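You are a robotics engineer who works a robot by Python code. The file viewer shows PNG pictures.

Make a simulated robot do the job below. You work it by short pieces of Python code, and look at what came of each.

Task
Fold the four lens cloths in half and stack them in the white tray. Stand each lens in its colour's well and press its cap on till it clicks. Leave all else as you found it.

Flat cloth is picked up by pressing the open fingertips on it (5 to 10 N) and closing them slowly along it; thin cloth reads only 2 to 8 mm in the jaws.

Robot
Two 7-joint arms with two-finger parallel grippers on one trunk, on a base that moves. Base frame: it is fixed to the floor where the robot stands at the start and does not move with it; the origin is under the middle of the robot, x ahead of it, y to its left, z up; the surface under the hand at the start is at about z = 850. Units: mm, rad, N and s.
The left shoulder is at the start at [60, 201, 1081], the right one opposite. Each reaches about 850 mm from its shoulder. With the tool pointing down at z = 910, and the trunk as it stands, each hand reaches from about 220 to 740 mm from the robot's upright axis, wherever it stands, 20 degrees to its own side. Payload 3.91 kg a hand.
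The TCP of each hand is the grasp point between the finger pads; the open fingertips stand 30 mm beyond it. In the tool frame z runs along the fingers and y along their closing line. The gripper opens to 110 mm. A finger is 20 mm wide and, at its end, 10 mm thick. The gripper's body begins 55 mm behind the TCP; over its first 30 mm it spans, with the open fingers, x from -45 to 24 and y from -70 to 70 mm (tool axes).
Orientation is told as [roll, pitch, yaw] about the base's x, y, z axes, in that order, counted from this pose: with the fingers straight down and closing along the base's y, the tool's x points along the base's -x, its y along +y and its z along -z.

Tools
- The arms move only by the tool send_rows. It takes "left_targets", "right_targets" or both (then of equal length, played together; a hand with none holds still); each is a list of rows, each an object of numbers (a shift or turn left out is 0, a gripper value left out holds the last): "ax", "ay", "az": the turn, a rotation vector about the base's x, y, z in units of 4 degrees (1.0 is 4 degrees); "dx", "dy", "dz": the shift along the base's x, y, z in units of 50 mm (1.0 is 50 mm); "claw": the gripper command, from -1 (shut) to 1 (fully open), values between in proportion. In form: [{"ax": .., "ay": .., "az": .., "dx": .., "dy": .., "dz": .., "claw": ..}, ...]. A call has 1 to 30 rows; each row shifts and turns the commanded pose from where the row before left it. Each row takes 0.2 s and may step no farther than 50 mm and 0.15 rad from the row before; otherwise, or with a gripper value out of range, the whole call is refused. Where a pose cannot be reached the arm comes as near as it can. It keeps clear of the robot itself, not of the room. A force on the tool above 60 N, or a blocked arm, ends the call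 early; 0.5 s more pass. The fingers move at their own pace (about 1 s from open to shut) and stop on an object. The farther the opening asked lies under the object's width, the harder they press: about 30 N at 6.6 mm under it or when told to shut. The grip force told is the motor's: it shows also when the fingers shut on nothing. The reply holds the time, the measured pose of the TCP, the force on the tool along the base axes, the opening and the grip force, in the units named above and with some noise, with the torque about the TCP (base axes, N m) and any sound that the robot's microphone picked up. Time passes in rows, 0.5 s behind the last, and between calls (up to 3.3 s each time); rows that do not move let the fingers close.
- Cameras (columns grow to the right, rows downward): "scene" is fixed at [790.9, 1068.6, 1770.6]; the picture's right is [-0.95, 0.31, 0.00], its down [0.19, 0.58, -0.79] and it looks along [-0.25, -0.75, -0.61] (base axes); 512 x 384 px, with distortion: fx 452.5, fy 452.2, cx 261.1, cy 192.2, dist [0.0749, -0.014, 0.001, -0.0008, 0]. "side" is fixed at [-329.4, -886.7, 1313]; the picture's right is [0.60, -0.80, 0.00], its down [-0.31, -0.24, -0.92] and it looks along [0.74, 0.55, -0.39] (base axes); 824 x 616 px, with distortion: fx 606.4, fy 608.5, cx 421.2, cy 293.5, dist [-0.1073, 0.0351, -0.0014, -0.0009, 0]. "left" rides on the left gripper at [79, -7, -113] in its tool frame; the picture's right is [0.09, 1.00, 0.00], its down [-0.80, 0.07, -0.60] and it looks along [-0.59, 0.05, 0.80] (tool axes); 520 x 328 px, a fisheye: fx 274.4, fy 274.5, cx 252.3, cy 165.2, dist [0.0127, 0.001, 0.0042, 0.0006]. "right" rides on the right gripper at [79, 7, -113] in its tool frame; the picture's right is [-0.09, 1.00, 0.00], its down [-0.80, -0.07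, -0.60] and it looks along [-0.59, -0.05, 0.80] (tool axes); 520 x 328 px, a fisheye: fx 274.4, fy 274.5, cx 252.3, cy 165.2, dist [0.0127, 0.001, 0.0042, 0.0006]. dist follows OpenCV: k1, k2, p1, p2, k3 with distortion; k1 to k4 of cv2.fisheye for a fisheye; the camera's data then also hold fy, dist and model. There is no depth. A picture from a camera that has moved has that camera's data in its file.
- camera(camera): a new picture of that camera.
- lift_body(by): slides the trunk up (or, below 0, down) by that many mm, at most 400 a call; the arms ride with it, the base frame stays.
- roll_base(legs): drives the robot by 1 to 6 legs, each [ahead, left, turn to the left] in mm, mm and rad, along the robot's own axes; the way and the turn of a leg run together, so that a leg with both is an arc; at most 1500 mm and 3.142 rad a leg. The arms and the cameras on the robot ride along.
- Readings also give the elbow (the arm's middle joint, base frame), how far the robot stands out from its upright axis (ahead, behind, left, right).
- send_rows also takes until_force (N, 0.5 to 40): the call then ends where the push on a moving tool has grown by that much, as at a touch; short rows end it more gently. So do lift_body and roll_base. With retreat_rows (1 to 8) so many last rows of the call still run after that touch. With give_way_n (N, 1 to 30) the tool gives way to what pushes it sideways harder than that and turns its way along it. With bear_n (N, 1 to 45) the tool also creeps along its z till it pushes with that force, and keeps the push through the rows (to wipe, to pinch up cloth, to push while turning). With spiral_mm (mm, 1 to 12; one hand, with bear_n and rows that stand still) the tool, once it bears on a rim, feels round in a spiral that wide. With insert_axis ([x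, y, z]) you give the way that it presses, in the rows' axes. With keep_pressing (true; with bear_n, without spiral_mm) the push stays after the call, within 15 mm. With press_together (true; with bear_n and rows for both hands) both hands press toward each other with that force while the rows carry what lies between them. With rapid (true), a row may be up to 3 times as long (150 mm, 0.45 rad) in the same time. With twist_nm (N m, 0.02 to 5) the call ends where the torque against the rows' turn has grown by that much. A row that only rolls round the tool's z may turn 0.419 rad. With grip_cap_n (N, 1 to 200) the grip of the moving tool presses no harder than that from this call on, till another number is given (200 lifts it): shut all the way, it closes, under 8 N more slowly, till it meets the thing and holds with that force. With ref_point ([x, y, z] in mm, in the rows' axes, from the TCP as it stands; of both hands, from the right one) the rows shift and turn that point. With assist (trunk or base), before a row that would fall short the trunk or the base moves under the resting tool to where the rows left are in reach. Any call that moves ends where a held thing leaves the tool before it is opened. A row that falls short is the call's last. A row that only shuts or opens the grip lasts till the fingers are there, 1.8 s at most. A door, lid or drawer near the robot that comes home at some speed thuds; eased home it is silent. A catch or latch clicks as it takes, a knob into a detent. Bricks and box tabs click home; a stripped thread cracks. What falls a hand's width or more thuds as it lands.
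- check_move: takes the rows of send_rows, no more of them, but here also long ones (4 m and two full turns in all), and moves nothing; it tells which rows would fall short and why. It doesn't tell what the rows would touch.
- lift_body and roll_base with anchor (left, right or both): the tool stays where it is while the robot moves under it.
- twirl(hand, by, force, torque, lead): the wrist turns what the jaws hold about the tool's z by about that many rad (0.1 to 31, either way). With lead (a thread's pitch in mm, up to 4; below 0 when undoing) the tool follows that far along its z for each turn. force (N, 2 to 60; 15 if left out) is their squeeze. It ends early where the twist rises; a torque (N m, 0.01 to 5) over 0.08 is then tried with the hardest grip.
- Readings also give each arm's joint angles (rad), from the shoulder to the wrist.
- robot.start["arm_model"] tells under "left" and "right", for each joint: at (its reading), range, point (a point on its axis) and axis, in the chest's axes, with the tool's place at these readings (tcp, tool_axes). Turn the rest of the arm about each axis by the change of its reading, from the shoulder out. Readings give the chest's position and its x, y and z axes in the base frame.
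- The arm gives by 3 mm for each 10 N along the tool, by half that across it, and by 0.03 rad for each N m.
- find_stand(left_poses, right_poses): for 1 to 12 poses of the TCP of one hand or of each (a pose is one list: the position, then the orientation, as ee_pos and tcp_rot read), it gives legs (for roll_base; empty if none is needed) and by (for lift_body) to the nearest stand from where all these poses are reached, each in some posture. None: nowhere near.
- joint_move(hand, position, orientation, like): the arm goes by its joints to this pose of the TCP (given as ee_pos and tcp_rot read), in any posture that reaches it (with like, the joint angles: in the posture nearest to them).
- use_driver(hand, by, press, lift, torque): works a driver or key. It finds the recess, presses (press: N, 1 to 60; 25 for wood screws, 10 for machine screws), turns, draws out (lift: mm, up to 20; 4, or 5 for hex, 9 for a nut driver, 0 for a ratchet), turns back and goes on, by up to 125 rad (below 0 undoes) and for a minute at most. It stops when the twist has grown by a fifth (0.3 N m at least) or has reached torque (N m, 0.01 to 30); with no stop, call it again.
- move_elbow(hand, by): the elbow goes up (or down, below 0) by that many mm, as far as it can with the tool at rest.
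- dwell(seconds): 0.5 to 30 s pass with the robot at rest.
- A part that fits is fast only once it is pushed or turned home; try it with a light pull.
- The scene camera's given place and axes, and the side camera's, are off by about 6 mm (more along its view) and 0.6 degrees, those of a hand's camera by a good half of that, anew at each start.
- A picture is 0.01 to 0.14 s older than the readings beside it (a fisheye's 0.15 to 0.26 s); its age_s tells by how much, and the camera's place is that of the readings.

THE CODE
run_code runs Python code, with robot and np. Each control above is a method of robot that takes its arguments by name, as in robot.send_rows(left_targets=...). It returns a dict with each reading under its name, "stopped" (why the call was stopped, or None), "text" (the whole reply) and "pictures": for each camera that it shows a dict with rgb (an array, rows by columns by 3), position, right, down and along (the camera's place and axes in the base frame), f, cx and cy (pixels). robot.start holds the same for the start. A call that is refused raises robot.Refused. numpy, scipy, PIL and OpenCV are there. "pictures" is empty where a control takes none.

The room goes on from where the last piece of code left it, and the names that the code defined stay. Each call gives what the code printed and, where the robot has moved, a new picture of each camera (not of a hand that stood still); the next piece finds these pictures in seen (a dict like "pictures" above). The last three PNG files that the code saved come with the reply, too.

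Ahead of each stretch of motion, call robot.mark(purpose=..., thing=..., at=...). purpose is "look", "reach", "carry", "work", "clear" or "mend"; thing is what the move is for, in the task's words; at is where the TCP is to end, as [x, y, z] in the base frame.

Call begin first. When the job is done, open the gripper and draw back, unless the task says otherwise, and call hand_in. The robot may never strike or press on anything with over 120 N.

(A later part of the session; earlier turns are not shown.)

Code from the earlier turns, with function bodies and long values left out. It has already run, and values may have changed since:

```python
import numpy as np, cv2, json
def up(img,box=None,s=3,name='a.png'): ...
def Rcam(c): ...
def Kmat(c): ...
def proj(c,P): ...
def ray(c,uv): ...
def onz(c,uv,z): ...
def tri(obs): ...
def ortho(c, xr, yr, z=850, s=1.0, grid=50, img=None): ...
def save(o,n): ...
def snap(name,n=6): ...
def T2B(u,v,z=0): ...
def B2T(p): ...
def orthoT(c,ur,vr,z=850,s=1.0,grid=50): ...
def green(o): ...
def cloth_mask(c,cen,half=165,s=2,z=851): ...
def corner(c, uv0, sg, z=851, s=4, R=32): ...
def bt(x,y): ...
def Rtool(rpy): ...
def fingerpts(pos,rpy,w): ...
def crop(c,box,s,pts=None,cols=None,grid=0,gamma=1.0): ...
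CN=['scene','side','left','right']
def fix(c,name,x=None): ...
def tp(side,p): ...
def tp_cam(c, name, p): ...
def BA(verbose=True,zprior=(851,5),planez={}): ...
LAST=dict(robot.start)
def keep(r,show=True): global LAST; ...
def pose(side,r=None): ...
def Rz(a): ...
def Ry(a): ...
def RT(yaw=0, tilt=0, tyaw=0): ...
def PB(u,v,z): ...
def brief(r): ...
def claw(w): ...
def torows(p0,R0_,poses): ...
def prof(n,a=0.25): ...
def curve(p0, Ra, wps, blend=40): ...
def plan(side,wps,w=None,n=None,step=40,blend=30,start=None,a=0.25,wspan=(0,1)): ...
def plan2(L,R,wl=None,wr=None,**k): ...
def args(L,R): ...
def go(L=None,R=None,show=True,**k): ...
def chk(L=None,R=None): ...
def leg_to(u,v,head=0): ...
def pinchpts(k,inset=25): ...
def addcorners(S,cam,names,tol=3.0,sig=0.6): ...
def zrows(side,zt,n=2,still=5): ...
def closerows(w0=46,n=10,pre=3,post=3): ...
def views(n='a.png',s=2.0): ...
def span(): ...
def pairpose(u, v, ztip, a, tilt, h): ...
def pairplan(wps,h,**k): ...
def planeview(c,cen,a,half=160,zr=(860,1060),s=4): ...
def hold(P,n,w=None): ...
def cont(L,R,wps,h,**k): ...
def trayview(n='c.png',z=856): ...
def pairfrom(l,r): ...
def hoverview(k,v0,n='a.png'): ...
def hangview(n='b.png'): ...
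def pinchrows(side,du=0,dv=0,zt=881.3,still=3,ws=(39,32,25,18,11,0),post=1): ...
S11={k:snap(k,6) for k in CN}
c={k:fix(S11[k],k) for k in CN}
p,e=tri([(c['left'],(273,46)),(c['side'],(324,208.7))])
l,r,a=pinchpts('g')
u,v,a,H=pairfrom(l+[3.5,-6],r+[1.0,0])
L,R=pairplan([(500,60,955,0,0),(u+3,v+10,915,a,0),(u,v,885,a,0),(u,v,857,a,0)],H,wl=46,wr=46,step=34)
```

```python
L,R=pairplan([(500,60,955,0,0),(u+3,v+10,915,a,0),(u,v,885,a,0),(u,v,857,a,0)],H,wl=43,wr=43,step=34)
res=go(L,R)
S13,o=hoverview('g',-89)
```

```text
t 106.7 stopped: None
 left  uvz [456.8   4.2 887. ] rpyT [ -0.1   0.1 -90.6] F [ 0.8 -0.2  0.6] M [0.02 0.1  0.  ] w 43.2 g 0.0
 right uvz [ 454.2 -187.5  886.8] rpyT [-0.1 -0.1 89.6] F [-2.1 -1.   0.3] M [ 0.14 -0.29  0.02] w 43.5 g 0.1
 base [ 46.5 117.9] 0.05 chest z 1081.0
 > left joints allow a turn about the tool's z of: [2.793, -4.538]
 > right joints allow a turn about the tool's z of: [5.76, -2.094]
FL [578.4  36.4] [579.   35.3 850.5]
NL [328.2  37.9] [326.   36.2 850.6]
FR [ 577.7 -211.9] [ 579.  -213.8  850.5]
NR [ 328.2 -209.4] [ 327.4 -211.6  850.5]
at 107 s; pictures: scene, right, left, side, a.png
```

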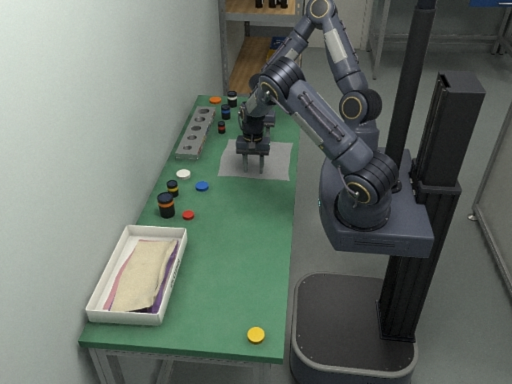

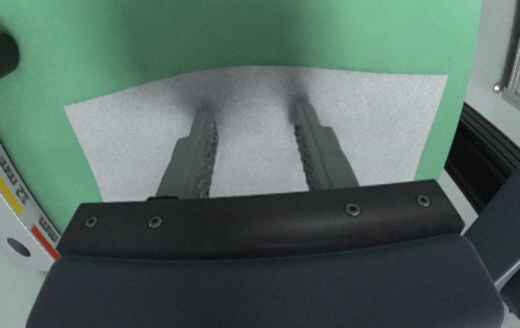

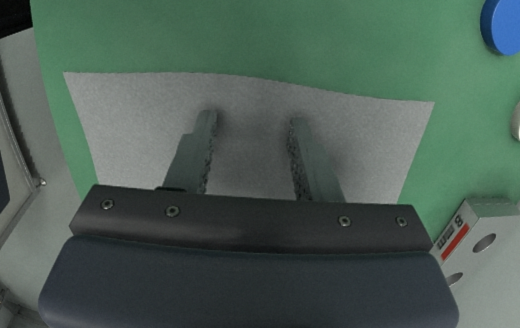

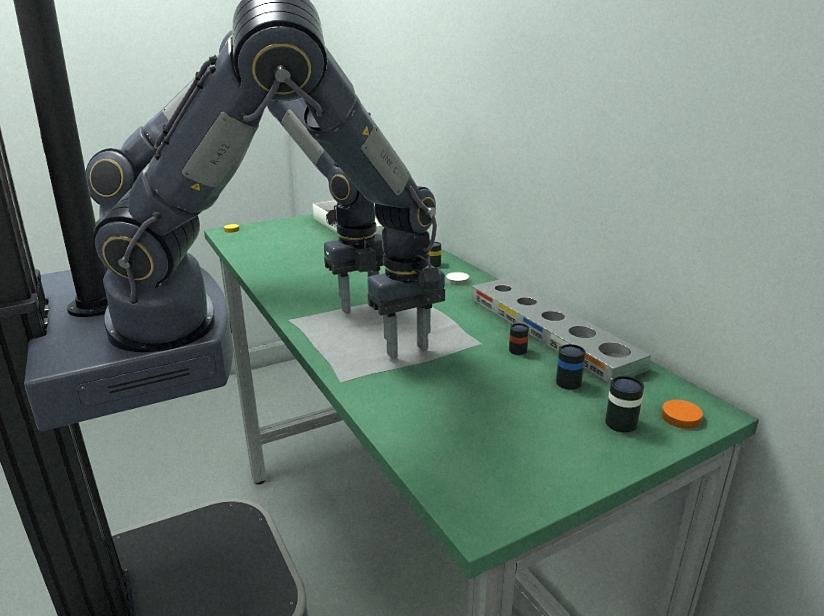

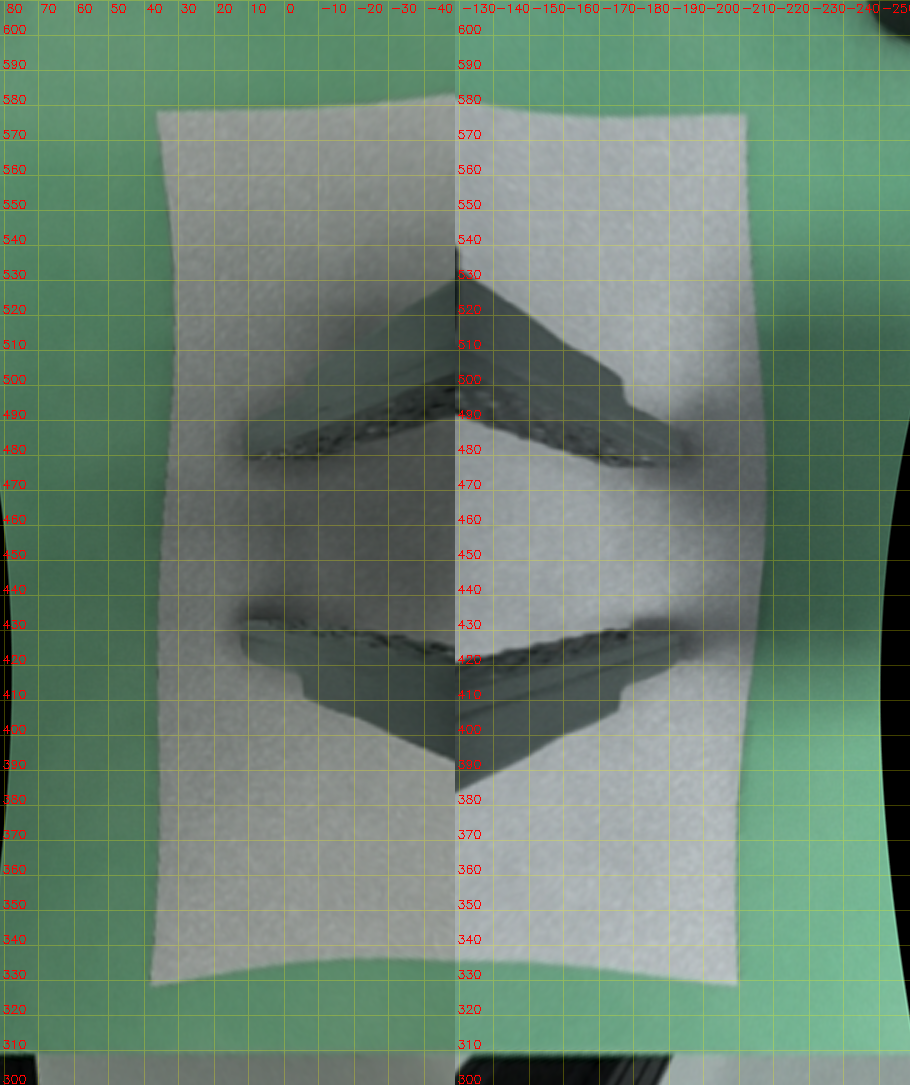

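```python
robot.mark(purpose='work',thing='grey lens cloth',at=pairpose(u,v,851,a,0,H)[1][0].tolist())
ws=(36,29,22,15,8,0)
res=keep(robot.send_rows(left_targets=pinchrows('left',0,0,still=4,ws=ws),right_targets=pinchrows('right',0,0,still=4,ws=ws),bear_n=7))
S14,o=hoverview('g',-89)
views('b.png')
```

```text
t 112.5 stopped: None
 left  uvz [455.1   2.8 881.7] rpyT [ -0.3   0.1 -90.8] F [-2.9 -1.6  7.8] M [-0.04  0.16  0.01] w 1.9 g 22.4
 right uvz [ 454.4 -187.2  881.1] rpyT [-0.2 -0.2 89.4] F [-0.7  0.4  5.8] M [ 0.17 -0.3   0.02] w 1.9 g 19.8
 base [ 46.5 117.9] 0.05 chest z 1081.0
 > left joints allow a turn about the tool's z of: [2.793, -4.538]
 > right joints allow a turn about the tool's z of: [5.76, -2.094]
FL [567.6  29.8] [579.   35.3 850.5]
NL [346.1  36.4] [326.   36.2 850.6]
FR [ 555.4 -218.5] [ 579.  -213.8  850.5]
NR [ 347.  -211.1] [ 327.4 -211.6  850.5]
at 113 s; pictures: scene, right, left, side, a.png, b.png
```

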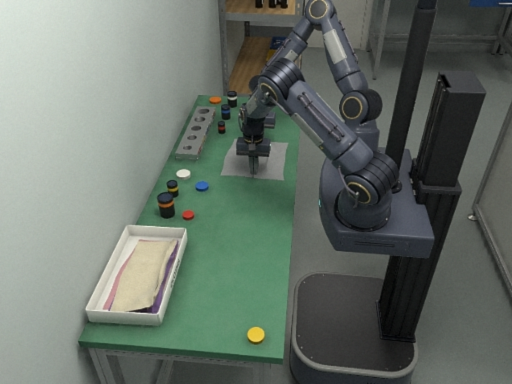

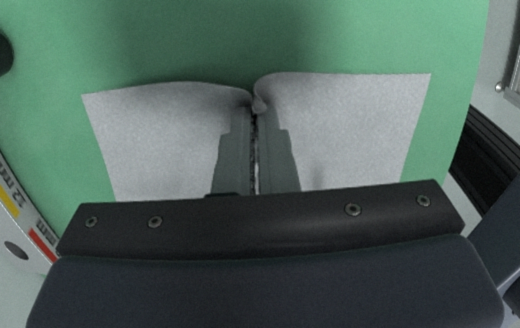

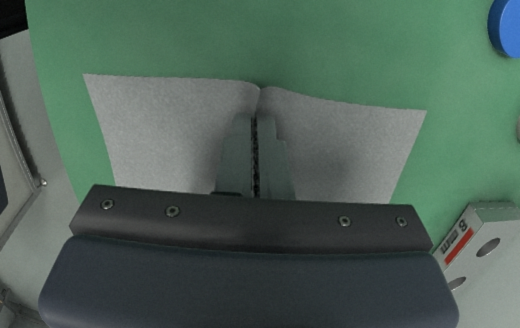

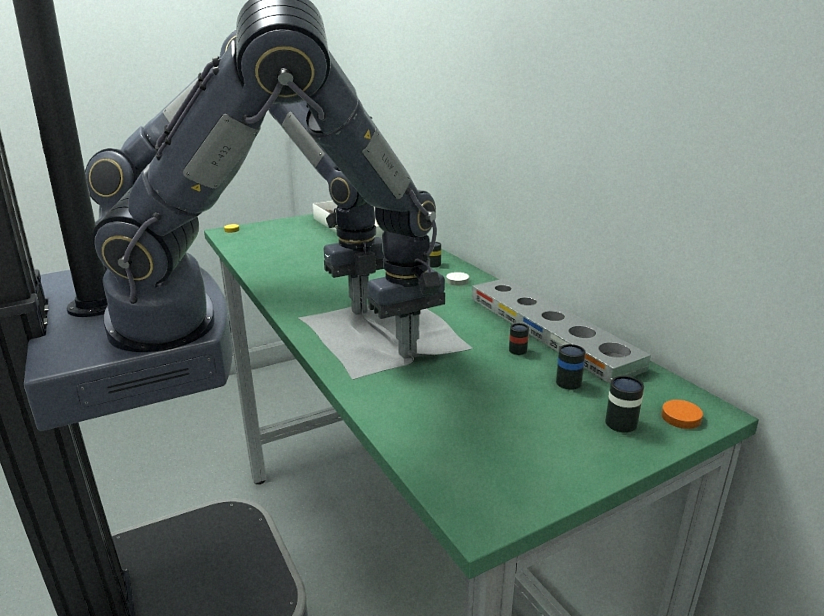

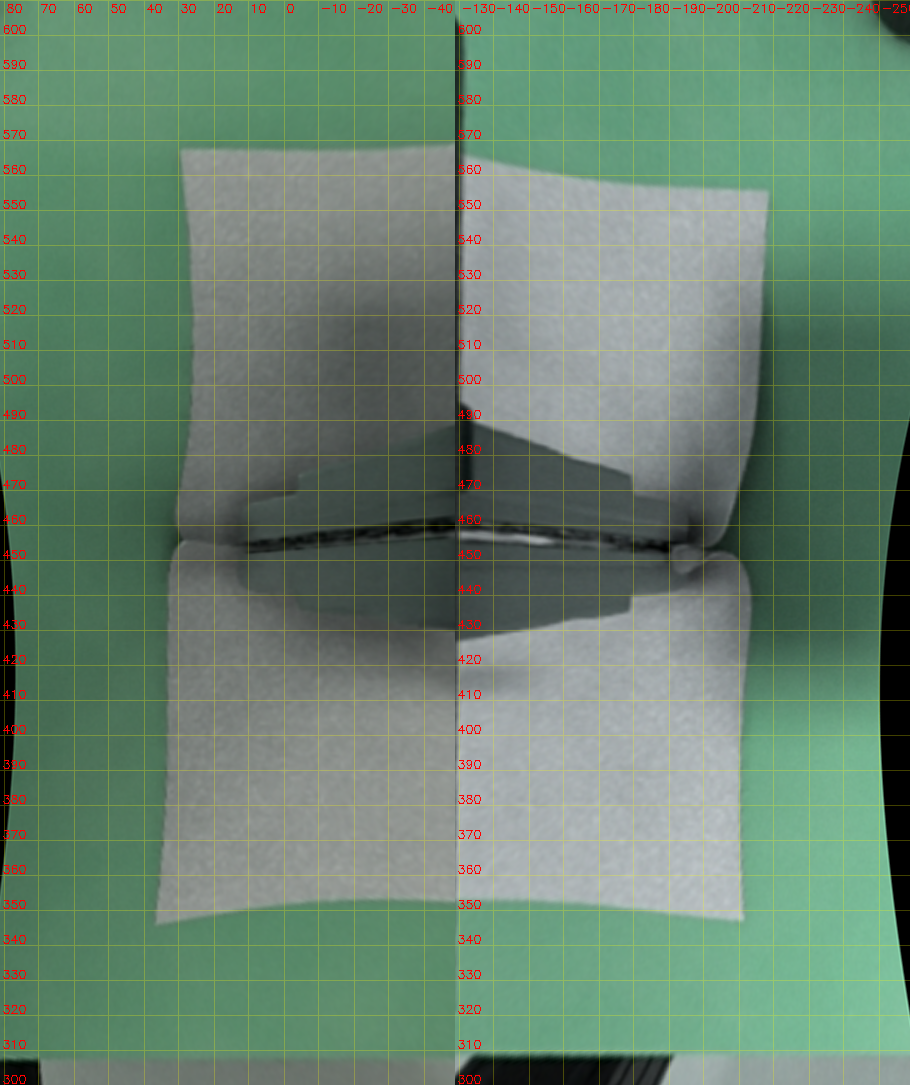

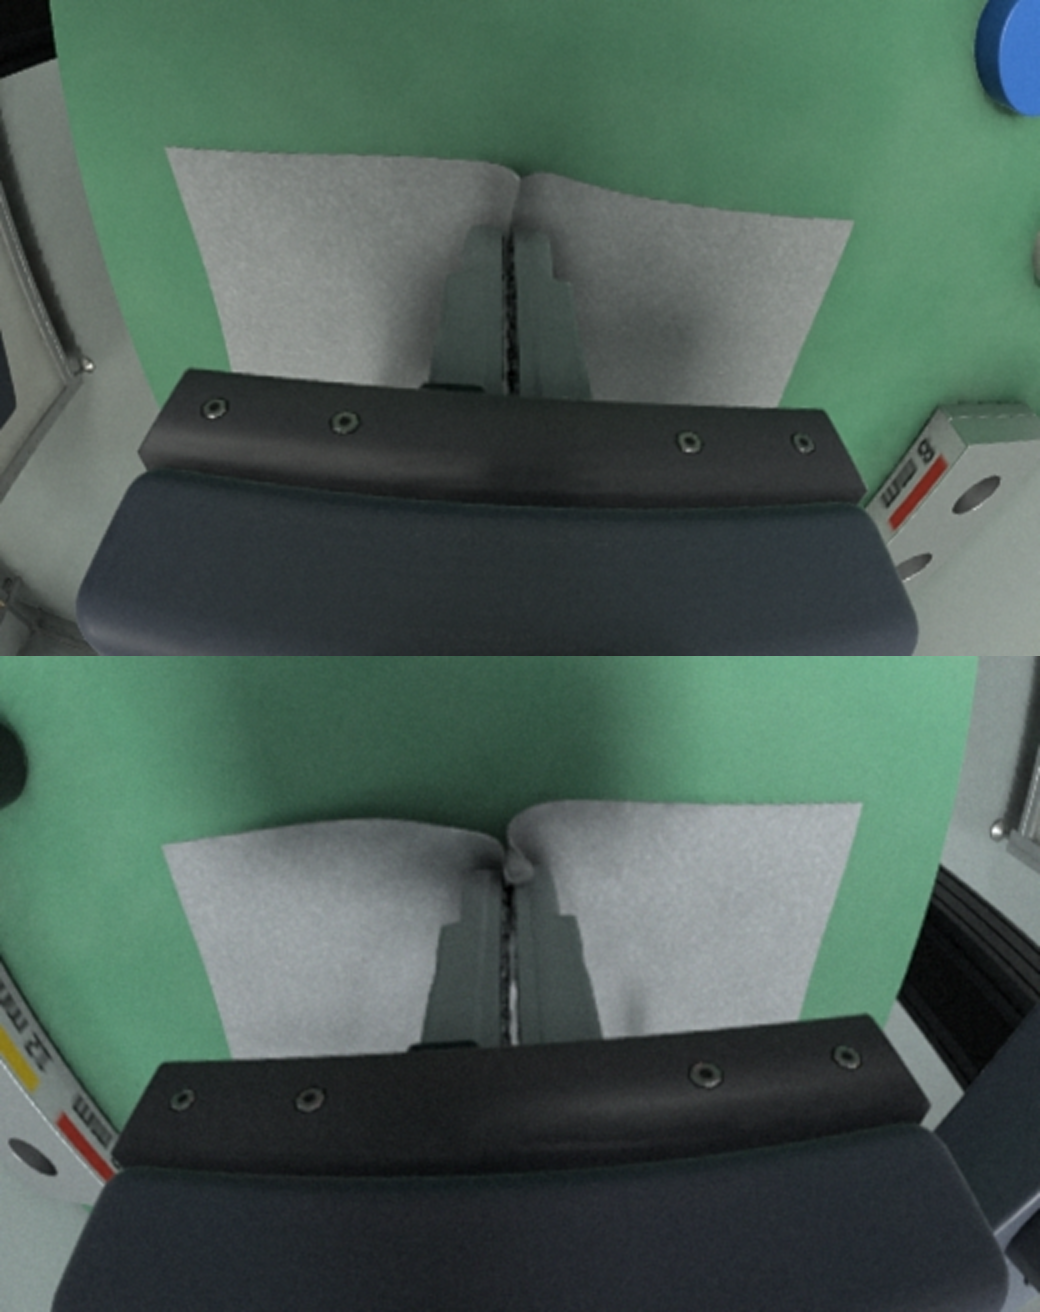

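```python
H=span()/2;mid=B2T((pose('left')[0]+pose('right')[0])/2)
L,R=pairplan([(mid[0],mid[1],960,a,0),(mid[0]+10,mid[1]+20,1032,1.0,0)],H,step=22)
robot.mark(purpose='work',thing='grey lens cloth',at=R[-1][0].tolist())
res=go(L,R)
S15={k:snap(k,5) for k in CN}
views();hangview()
```

```text
t 115.4 stopped: None
 left  uvz [ 464.6   23.4 1060. ] rpyT [  0.2   0.1 -88.8] F [ 0.6 -0.4  0.2] M [0.04 0.08 0.  ] w 1.9 g 22.7
 right uvz [ 466.1 -167.3 1059.9] rpyT [ 0.1  0.1 91. ] F [-2.2 -1.   0. ] M [ 0.13 -0.31  0.  ] w 1.9 g 19.8
 base [ 46.5 117.9] 0.05 chest z 1080.9
 > left joints allow a turn about the tool's z of: [2.793, -4.538]
 > right joints allow a turn about the tool's z of: [4.363, -1.745]
tips [ 465.4  -71.9 1030. ]
at 117 s; pictures: scene, right, left, side, a.png, b.png
```

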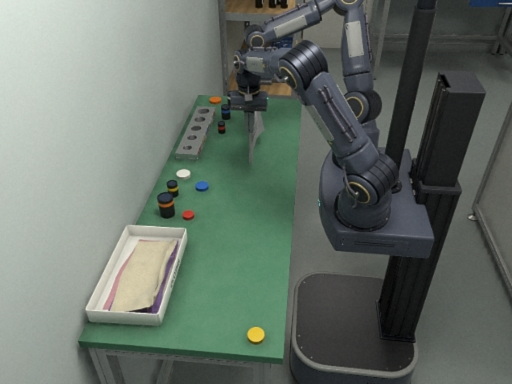

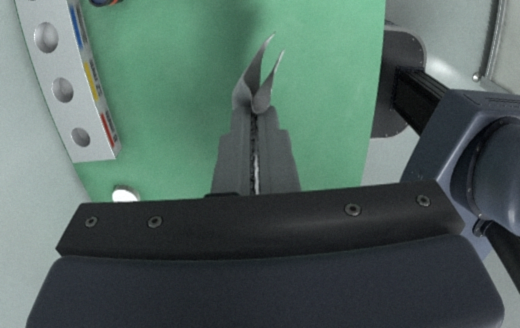

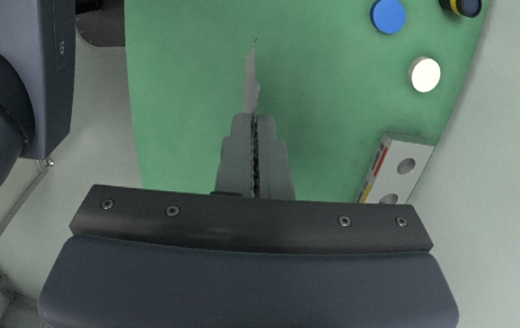

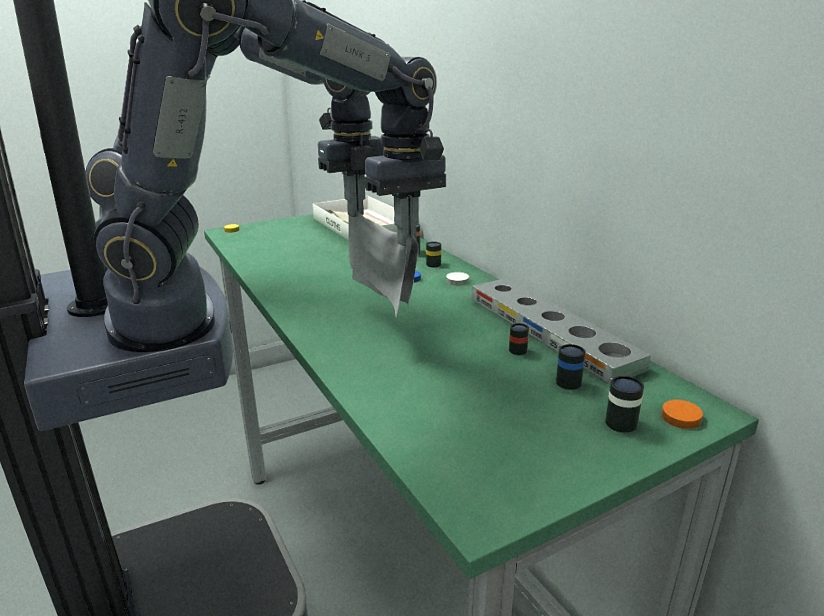

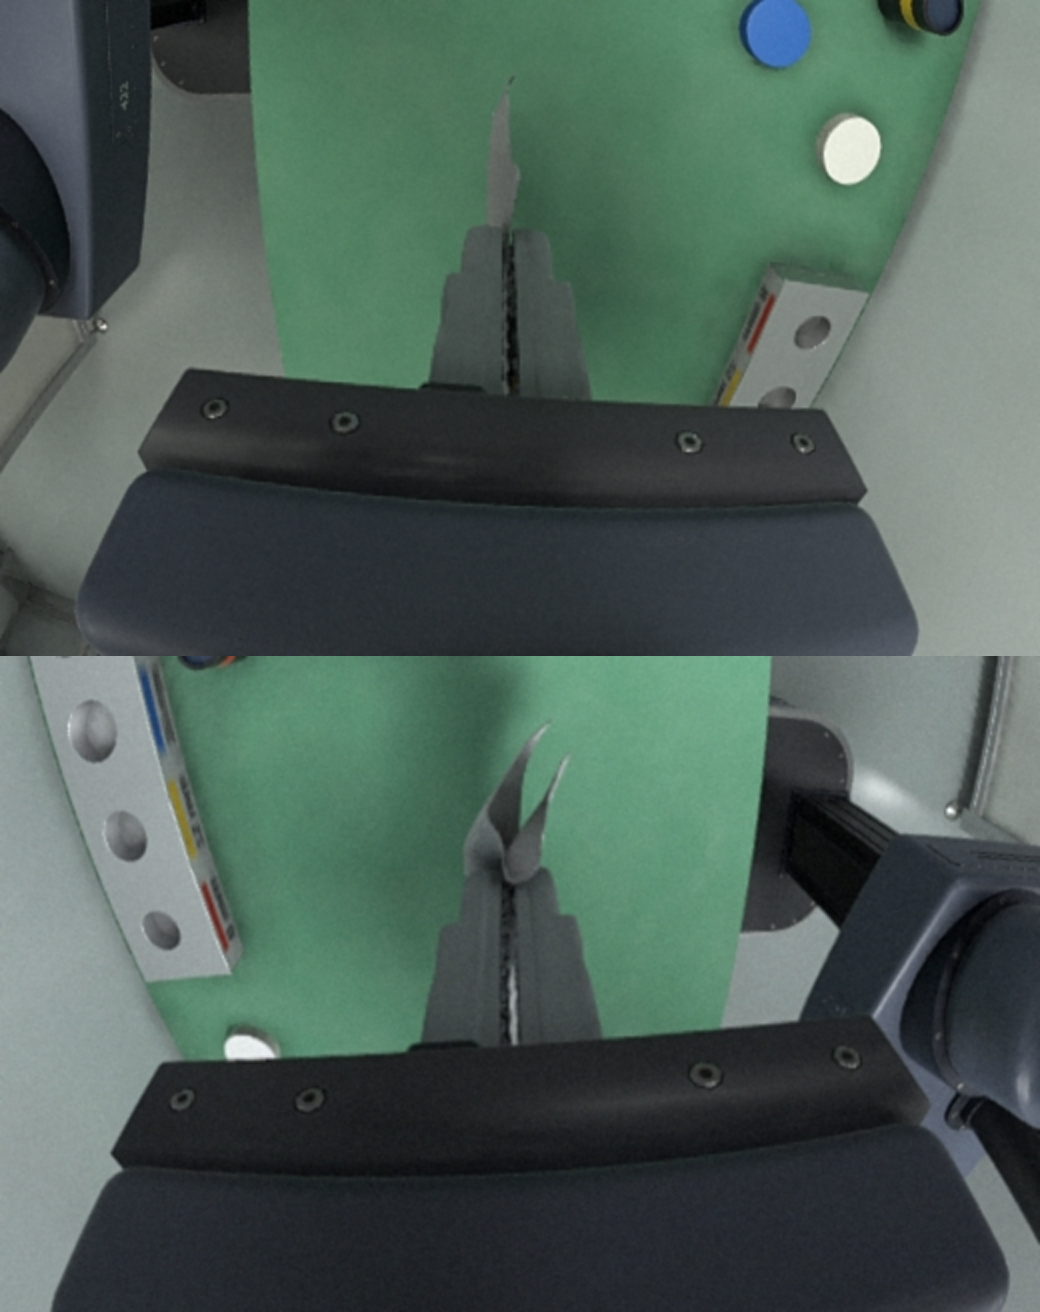

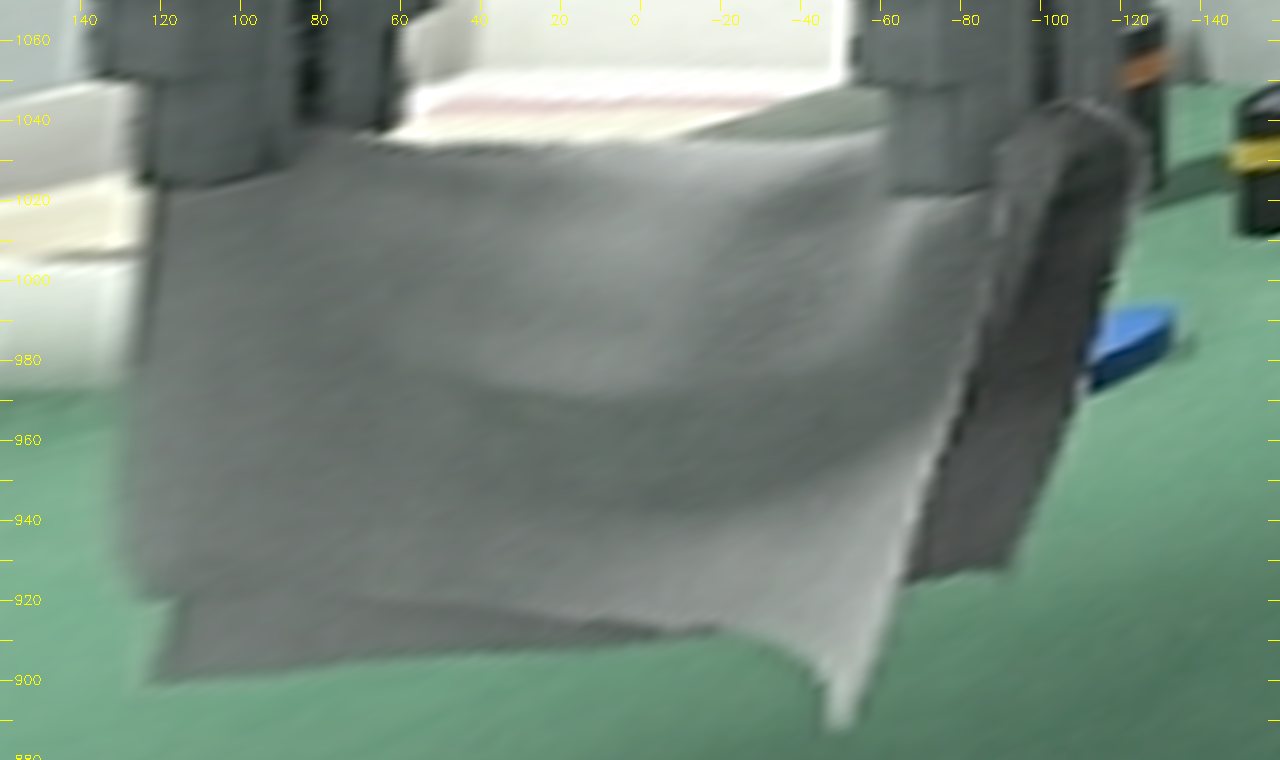

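```python
robot.mark(purpose='carry',thing='grey lens cloth',at=pairpose(639,509,886,1.4,28,H)[1][0].tolist())
res=keep(robot.roll_base(legs=[leg_to(48,395)]),False)
L,R=pairplan([(530,420,1052,1.4,10),(650,507,1052,1.4,24),(738,507,1030,1.6,32),(747,507,1005,1.8,36),(755,507,987,2.0,42)],H,step=28)
chk(L,R)
res=go(L,R)
views()
save(np.hstack([crop(snap('scene',3),(70,170,220,340),5),crop(snap('side',3),(300,120,450,290),5)]),'b.png')
```

```text
every row is in reach
t 125.0 stopped: None
 left  uvz [ 732.   602.4 1009.4] rpyT [ 41.8  -0.1 -88.3] F [ 0.3 -0.3  0.6] M [0.02 0.11 0.03] w 1.9 g 22.6
 right uvz [ 738.5  411.7 1009.8] rpyT [-42.   0.  92.] F [-1.5 -0.4  0.7] M [ 0.05 -0.06  0.04] w 1.9 g 20.3
 base [ 49.2 393.1] -0.18 chest z 1080.8
 > left joints allow a turn about the tool's z of: [2.269, -5.411]
 > right joints allow a turn about the tool's z of: [4.712, -2.443]
at 125 s; pictures: scene, right, left, side, a.png, b.png
```

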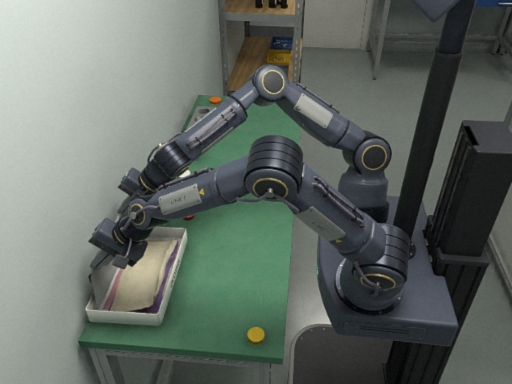

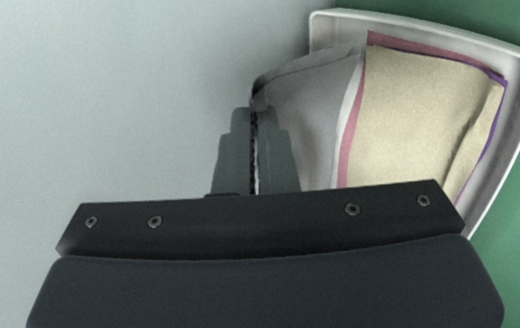

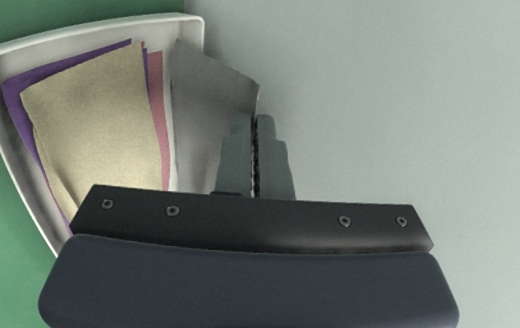

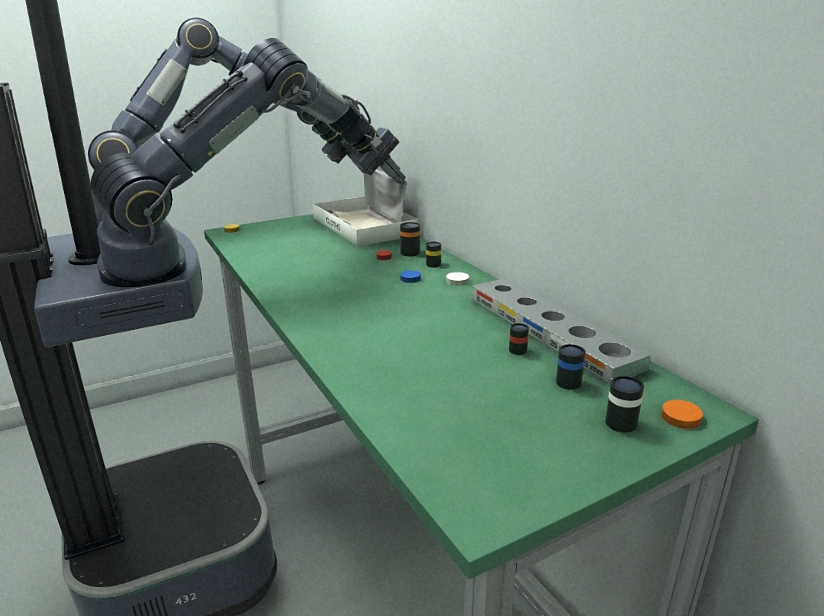

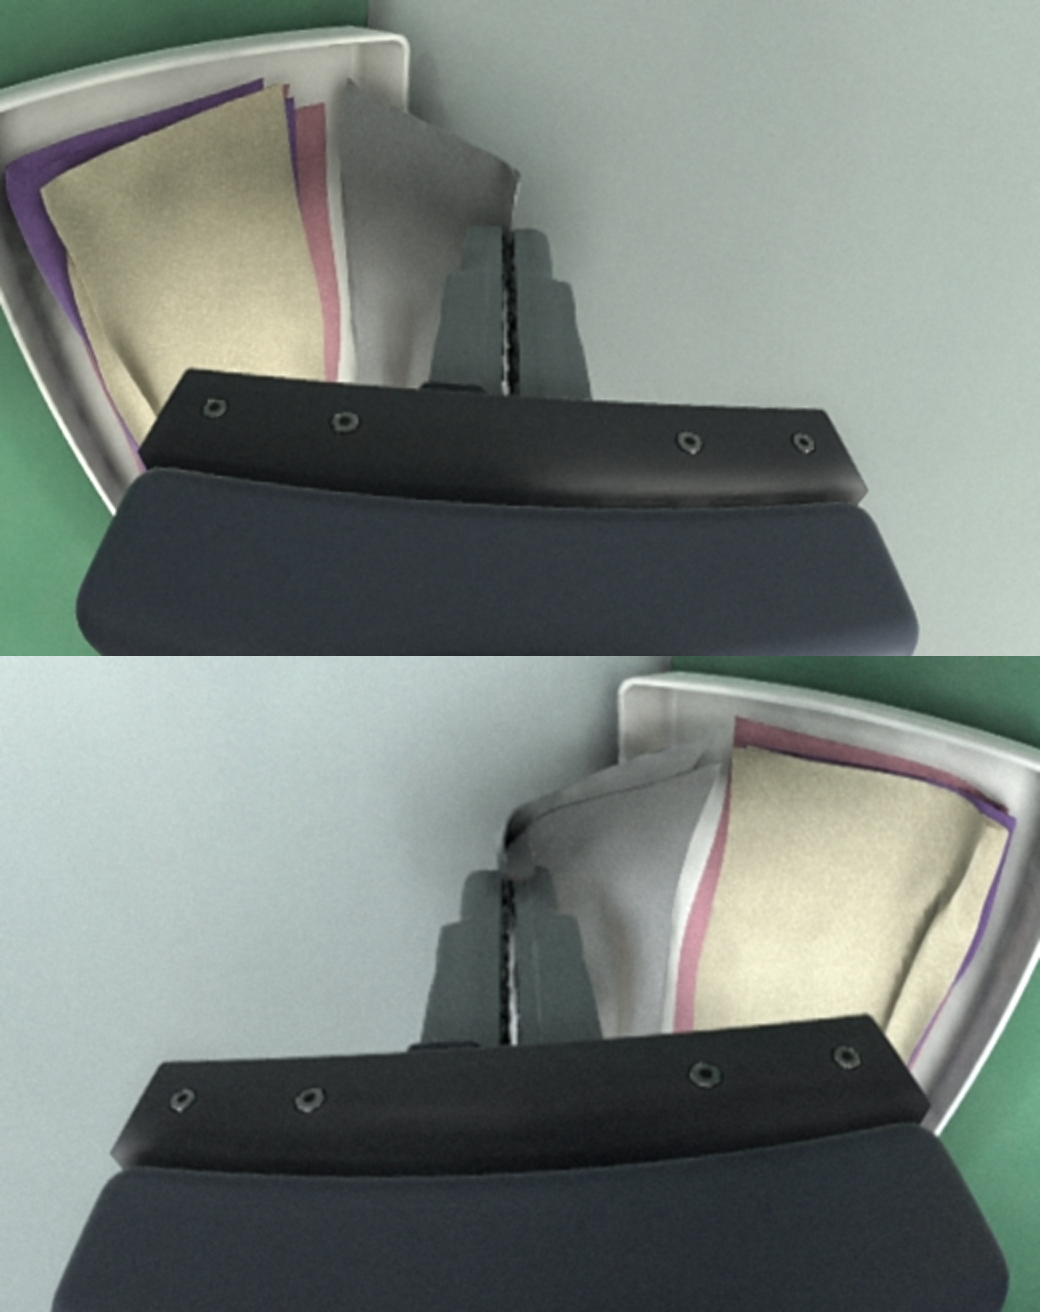

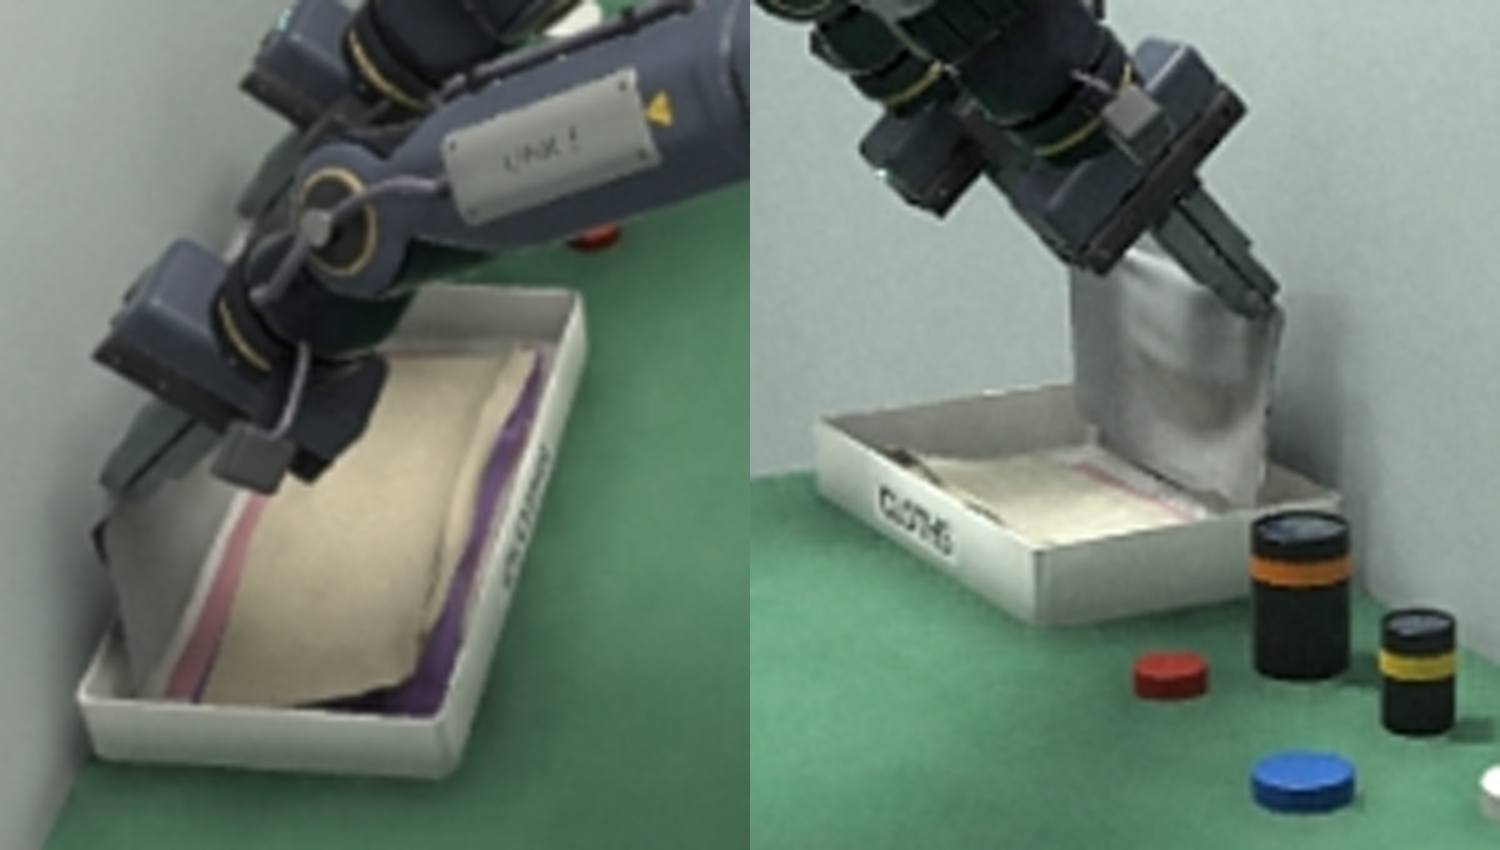

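```python
L,R=pairplan([(749,507,965,1.8,41),(720,507,946,1.6,37),(680,507,917,1.4,33),(650,507,894,1.4,29),(638,507,886,1.4,27)],H,n=18,blend=8)
res=go(L,R)
views()
```

```text
t 129.3 stopped: None
 left  uvz [621.4 602.1 912.8] rpyT [ 27.1  -0.2 -88.4] F [ 0.5 -0.2  0.4] M [0.01 0.08 0.02] w 1.9 g 23.3
 right uvz [625.8 411.7 912. ] rpyT [-27.2   0.3  91.6] F [-1.5 -0.6  0.5] M [ 0.06 -0.16  0.04] w 1.9 g 20.1
 base [ 49.2 393.1] -0.18 chest z 1081.0
 > left joints allow a turn about the tool's z of: [2.443, -5.585]
 > right joints allow a turn about the tool's z of: [4.887, -2.793]
at 129 s; pictures: scene, right, left, side, a.png
```

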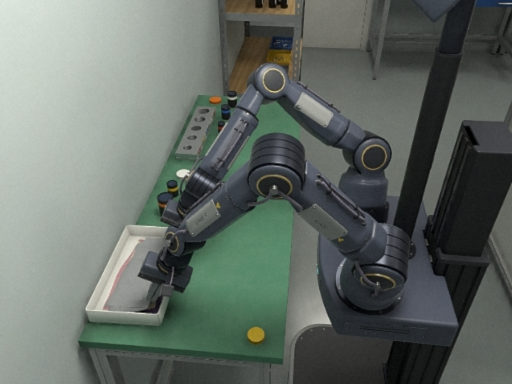

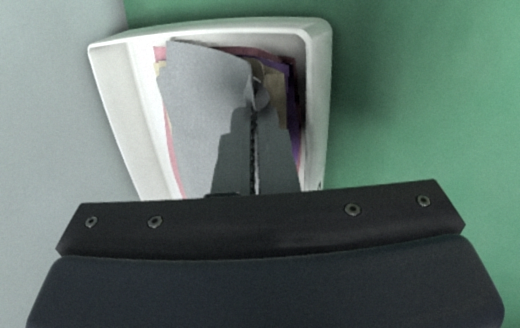

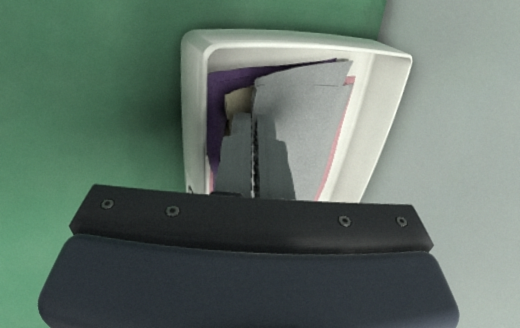

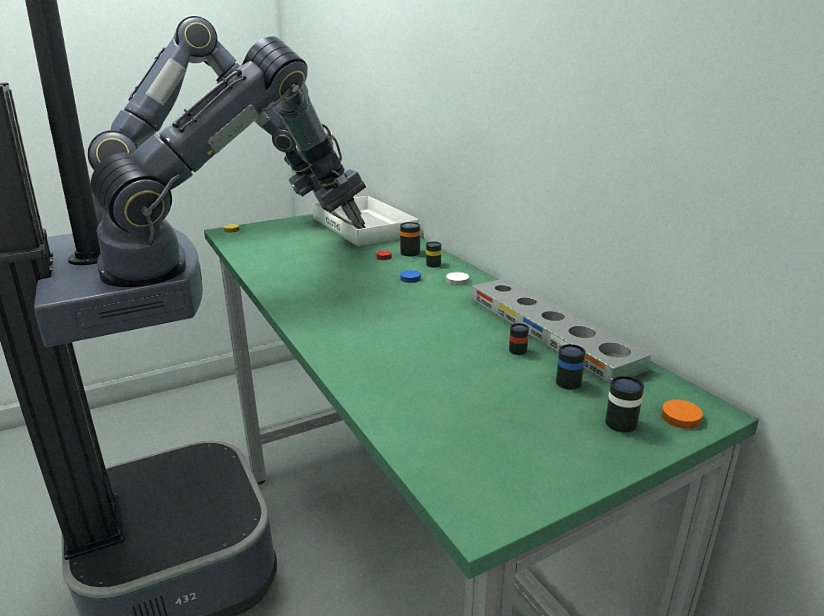

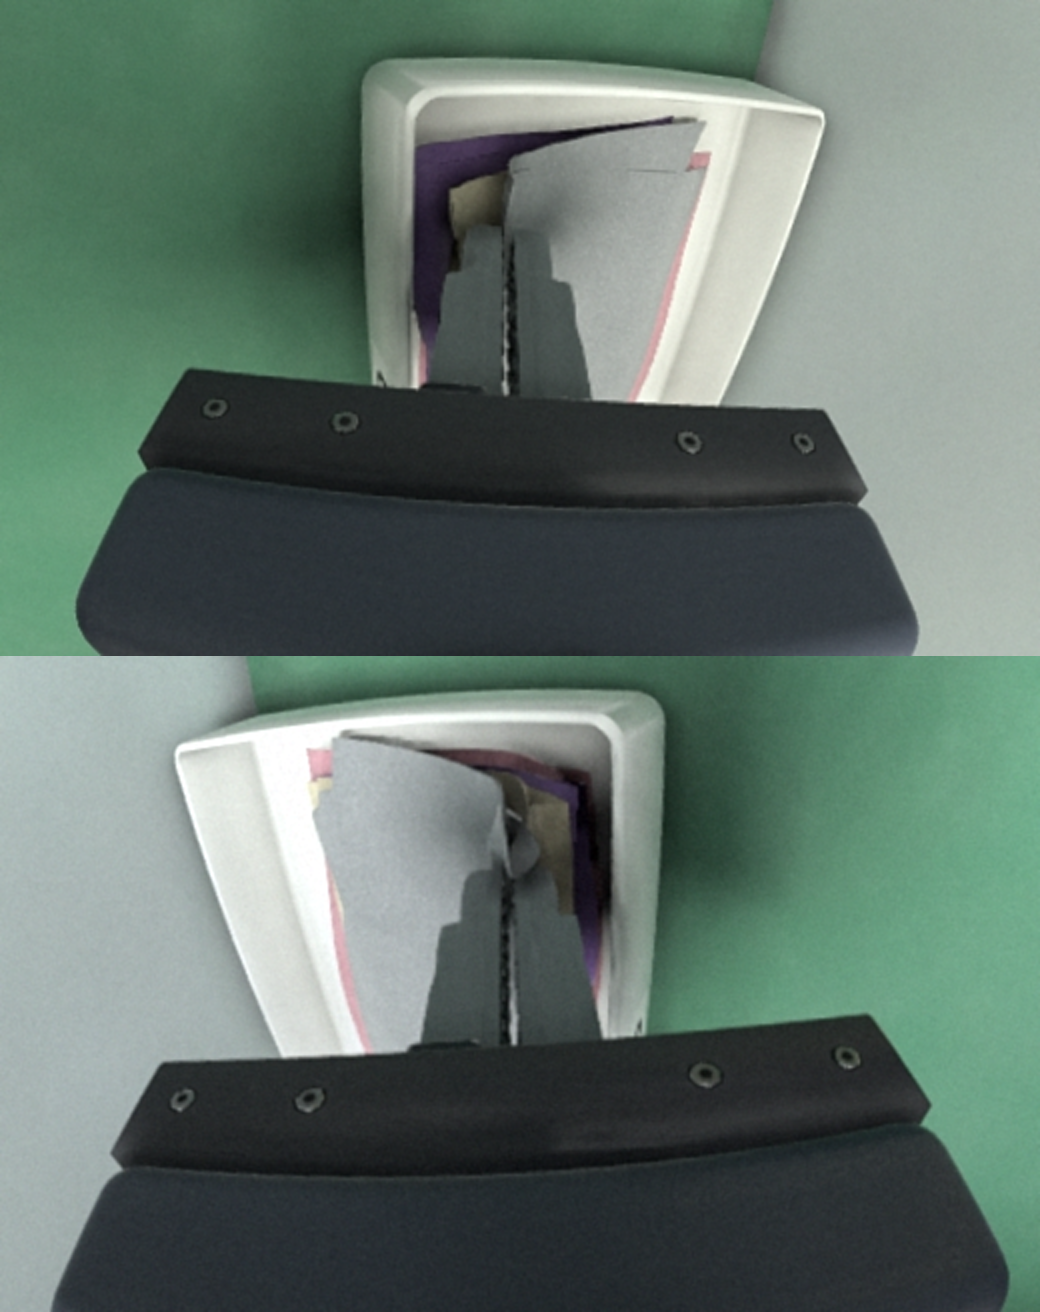

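```python
S16={k:snap(k,6) for k in('left','right')}
def enh(o):
    o=o.astype(float);b=cv2.GaussianBlur(o,(0,0),14);return np.clip(b*0.6+60+(o-b)*2.6,0,255).astype(np.uint8)
save(enh(np.hstack([orthoT(fix(S16['left'],'left'),(590,790),(530,680),861,5,25),orthoT(fix(S16['right'],'right'),(590,790),(340,490),861,5,25)])),'a.png')
```

```text
at 129 s; pictures: a.png
```

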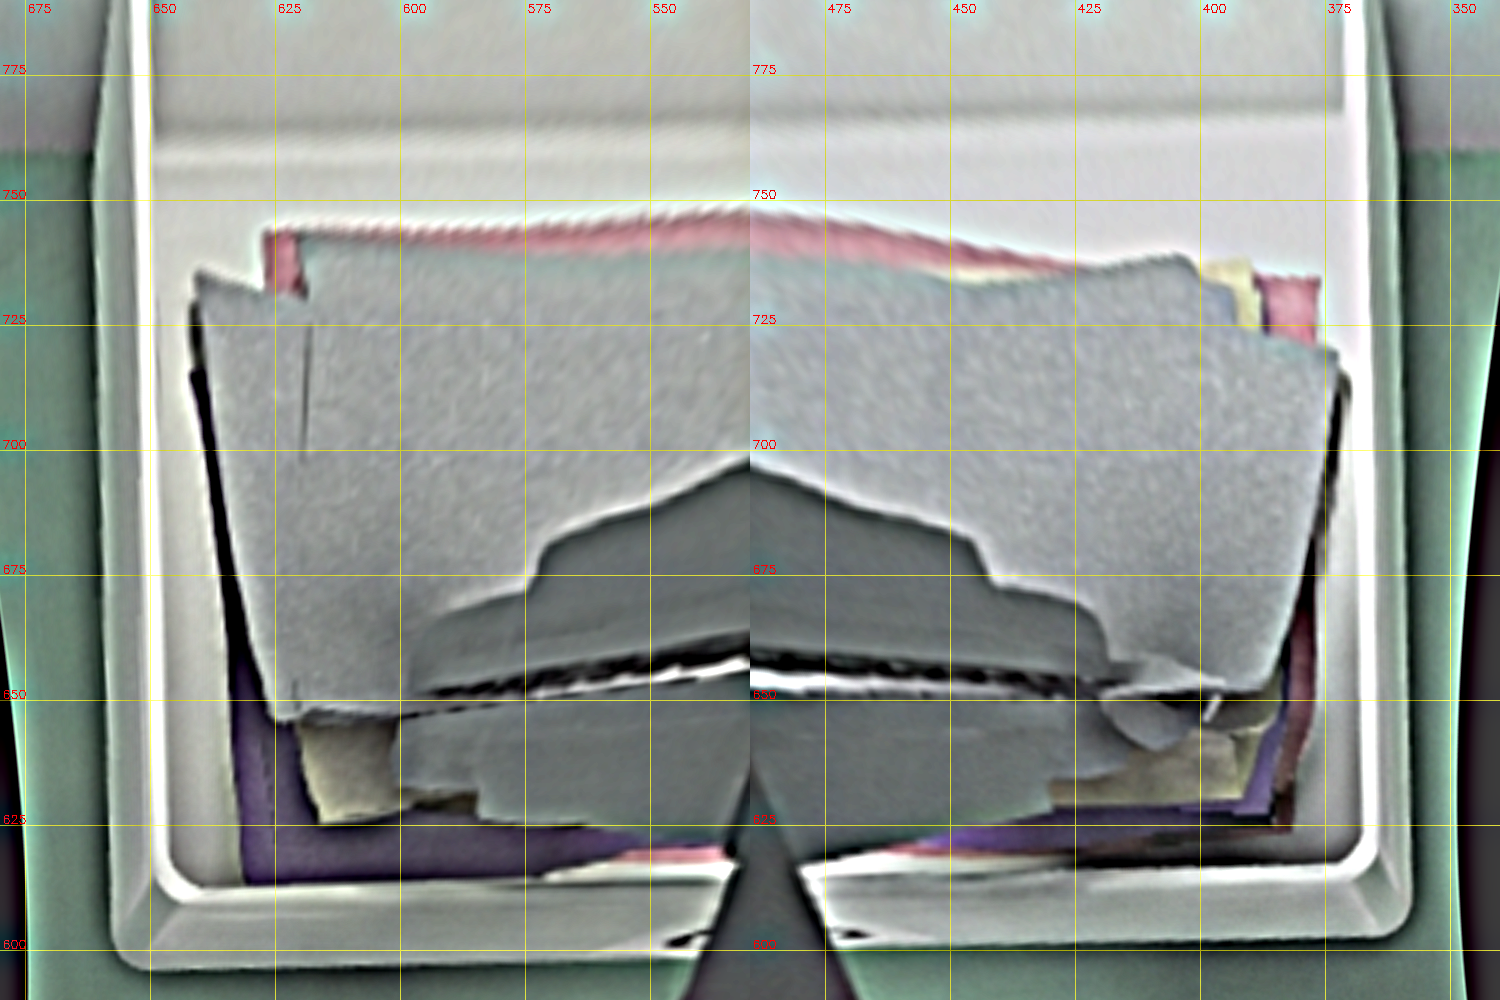

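```python
robot.mark(purpose='clear',thing='grey lens cloth',at=pairpose(615,507,950,1.4,5,H)[1][0].tolist())
L=hold([[*pose('left'),12]],2);R=hold([[*pose('right'),12]],2)
L,R=cont(L,R,[(631,507,897,1.4,24),(622,507,918,1.4,17),(615,507,950,1.4,5)],H,n=9,blend=6)
res=go(L,R)
views();trayview(z=864)
save(crop(snap('side',5),(305,190,425,250),12,grid=10),'b.png')
```

```text
t 133.1 stopped: None
 left  uvz [610.7 600.6 980.2] rpyT [  5.2   0.1 -88.5] F [0.5 0.1 0.5] M [-0.01  0.07  0.  ] w 11.9 g 0.1
 right uvz [615.2 412.1 980.3] rpyT [-5.   0.  91.1] F [-2.1 -1.   0.3] M [ 0.14 -0.28  0.01] w 11.9 g 0.0
 base [ 49.2 393.1] -0.18 chest z 1081.0
 > left joints allow a turn about the tool's z of: [2.094, -5.236]
 > right joints allow a turn about the tool's z of: [4.538, -2.443]
at 133 s; pictures: scene, right, left, side, a.png, c.png, b.png
```

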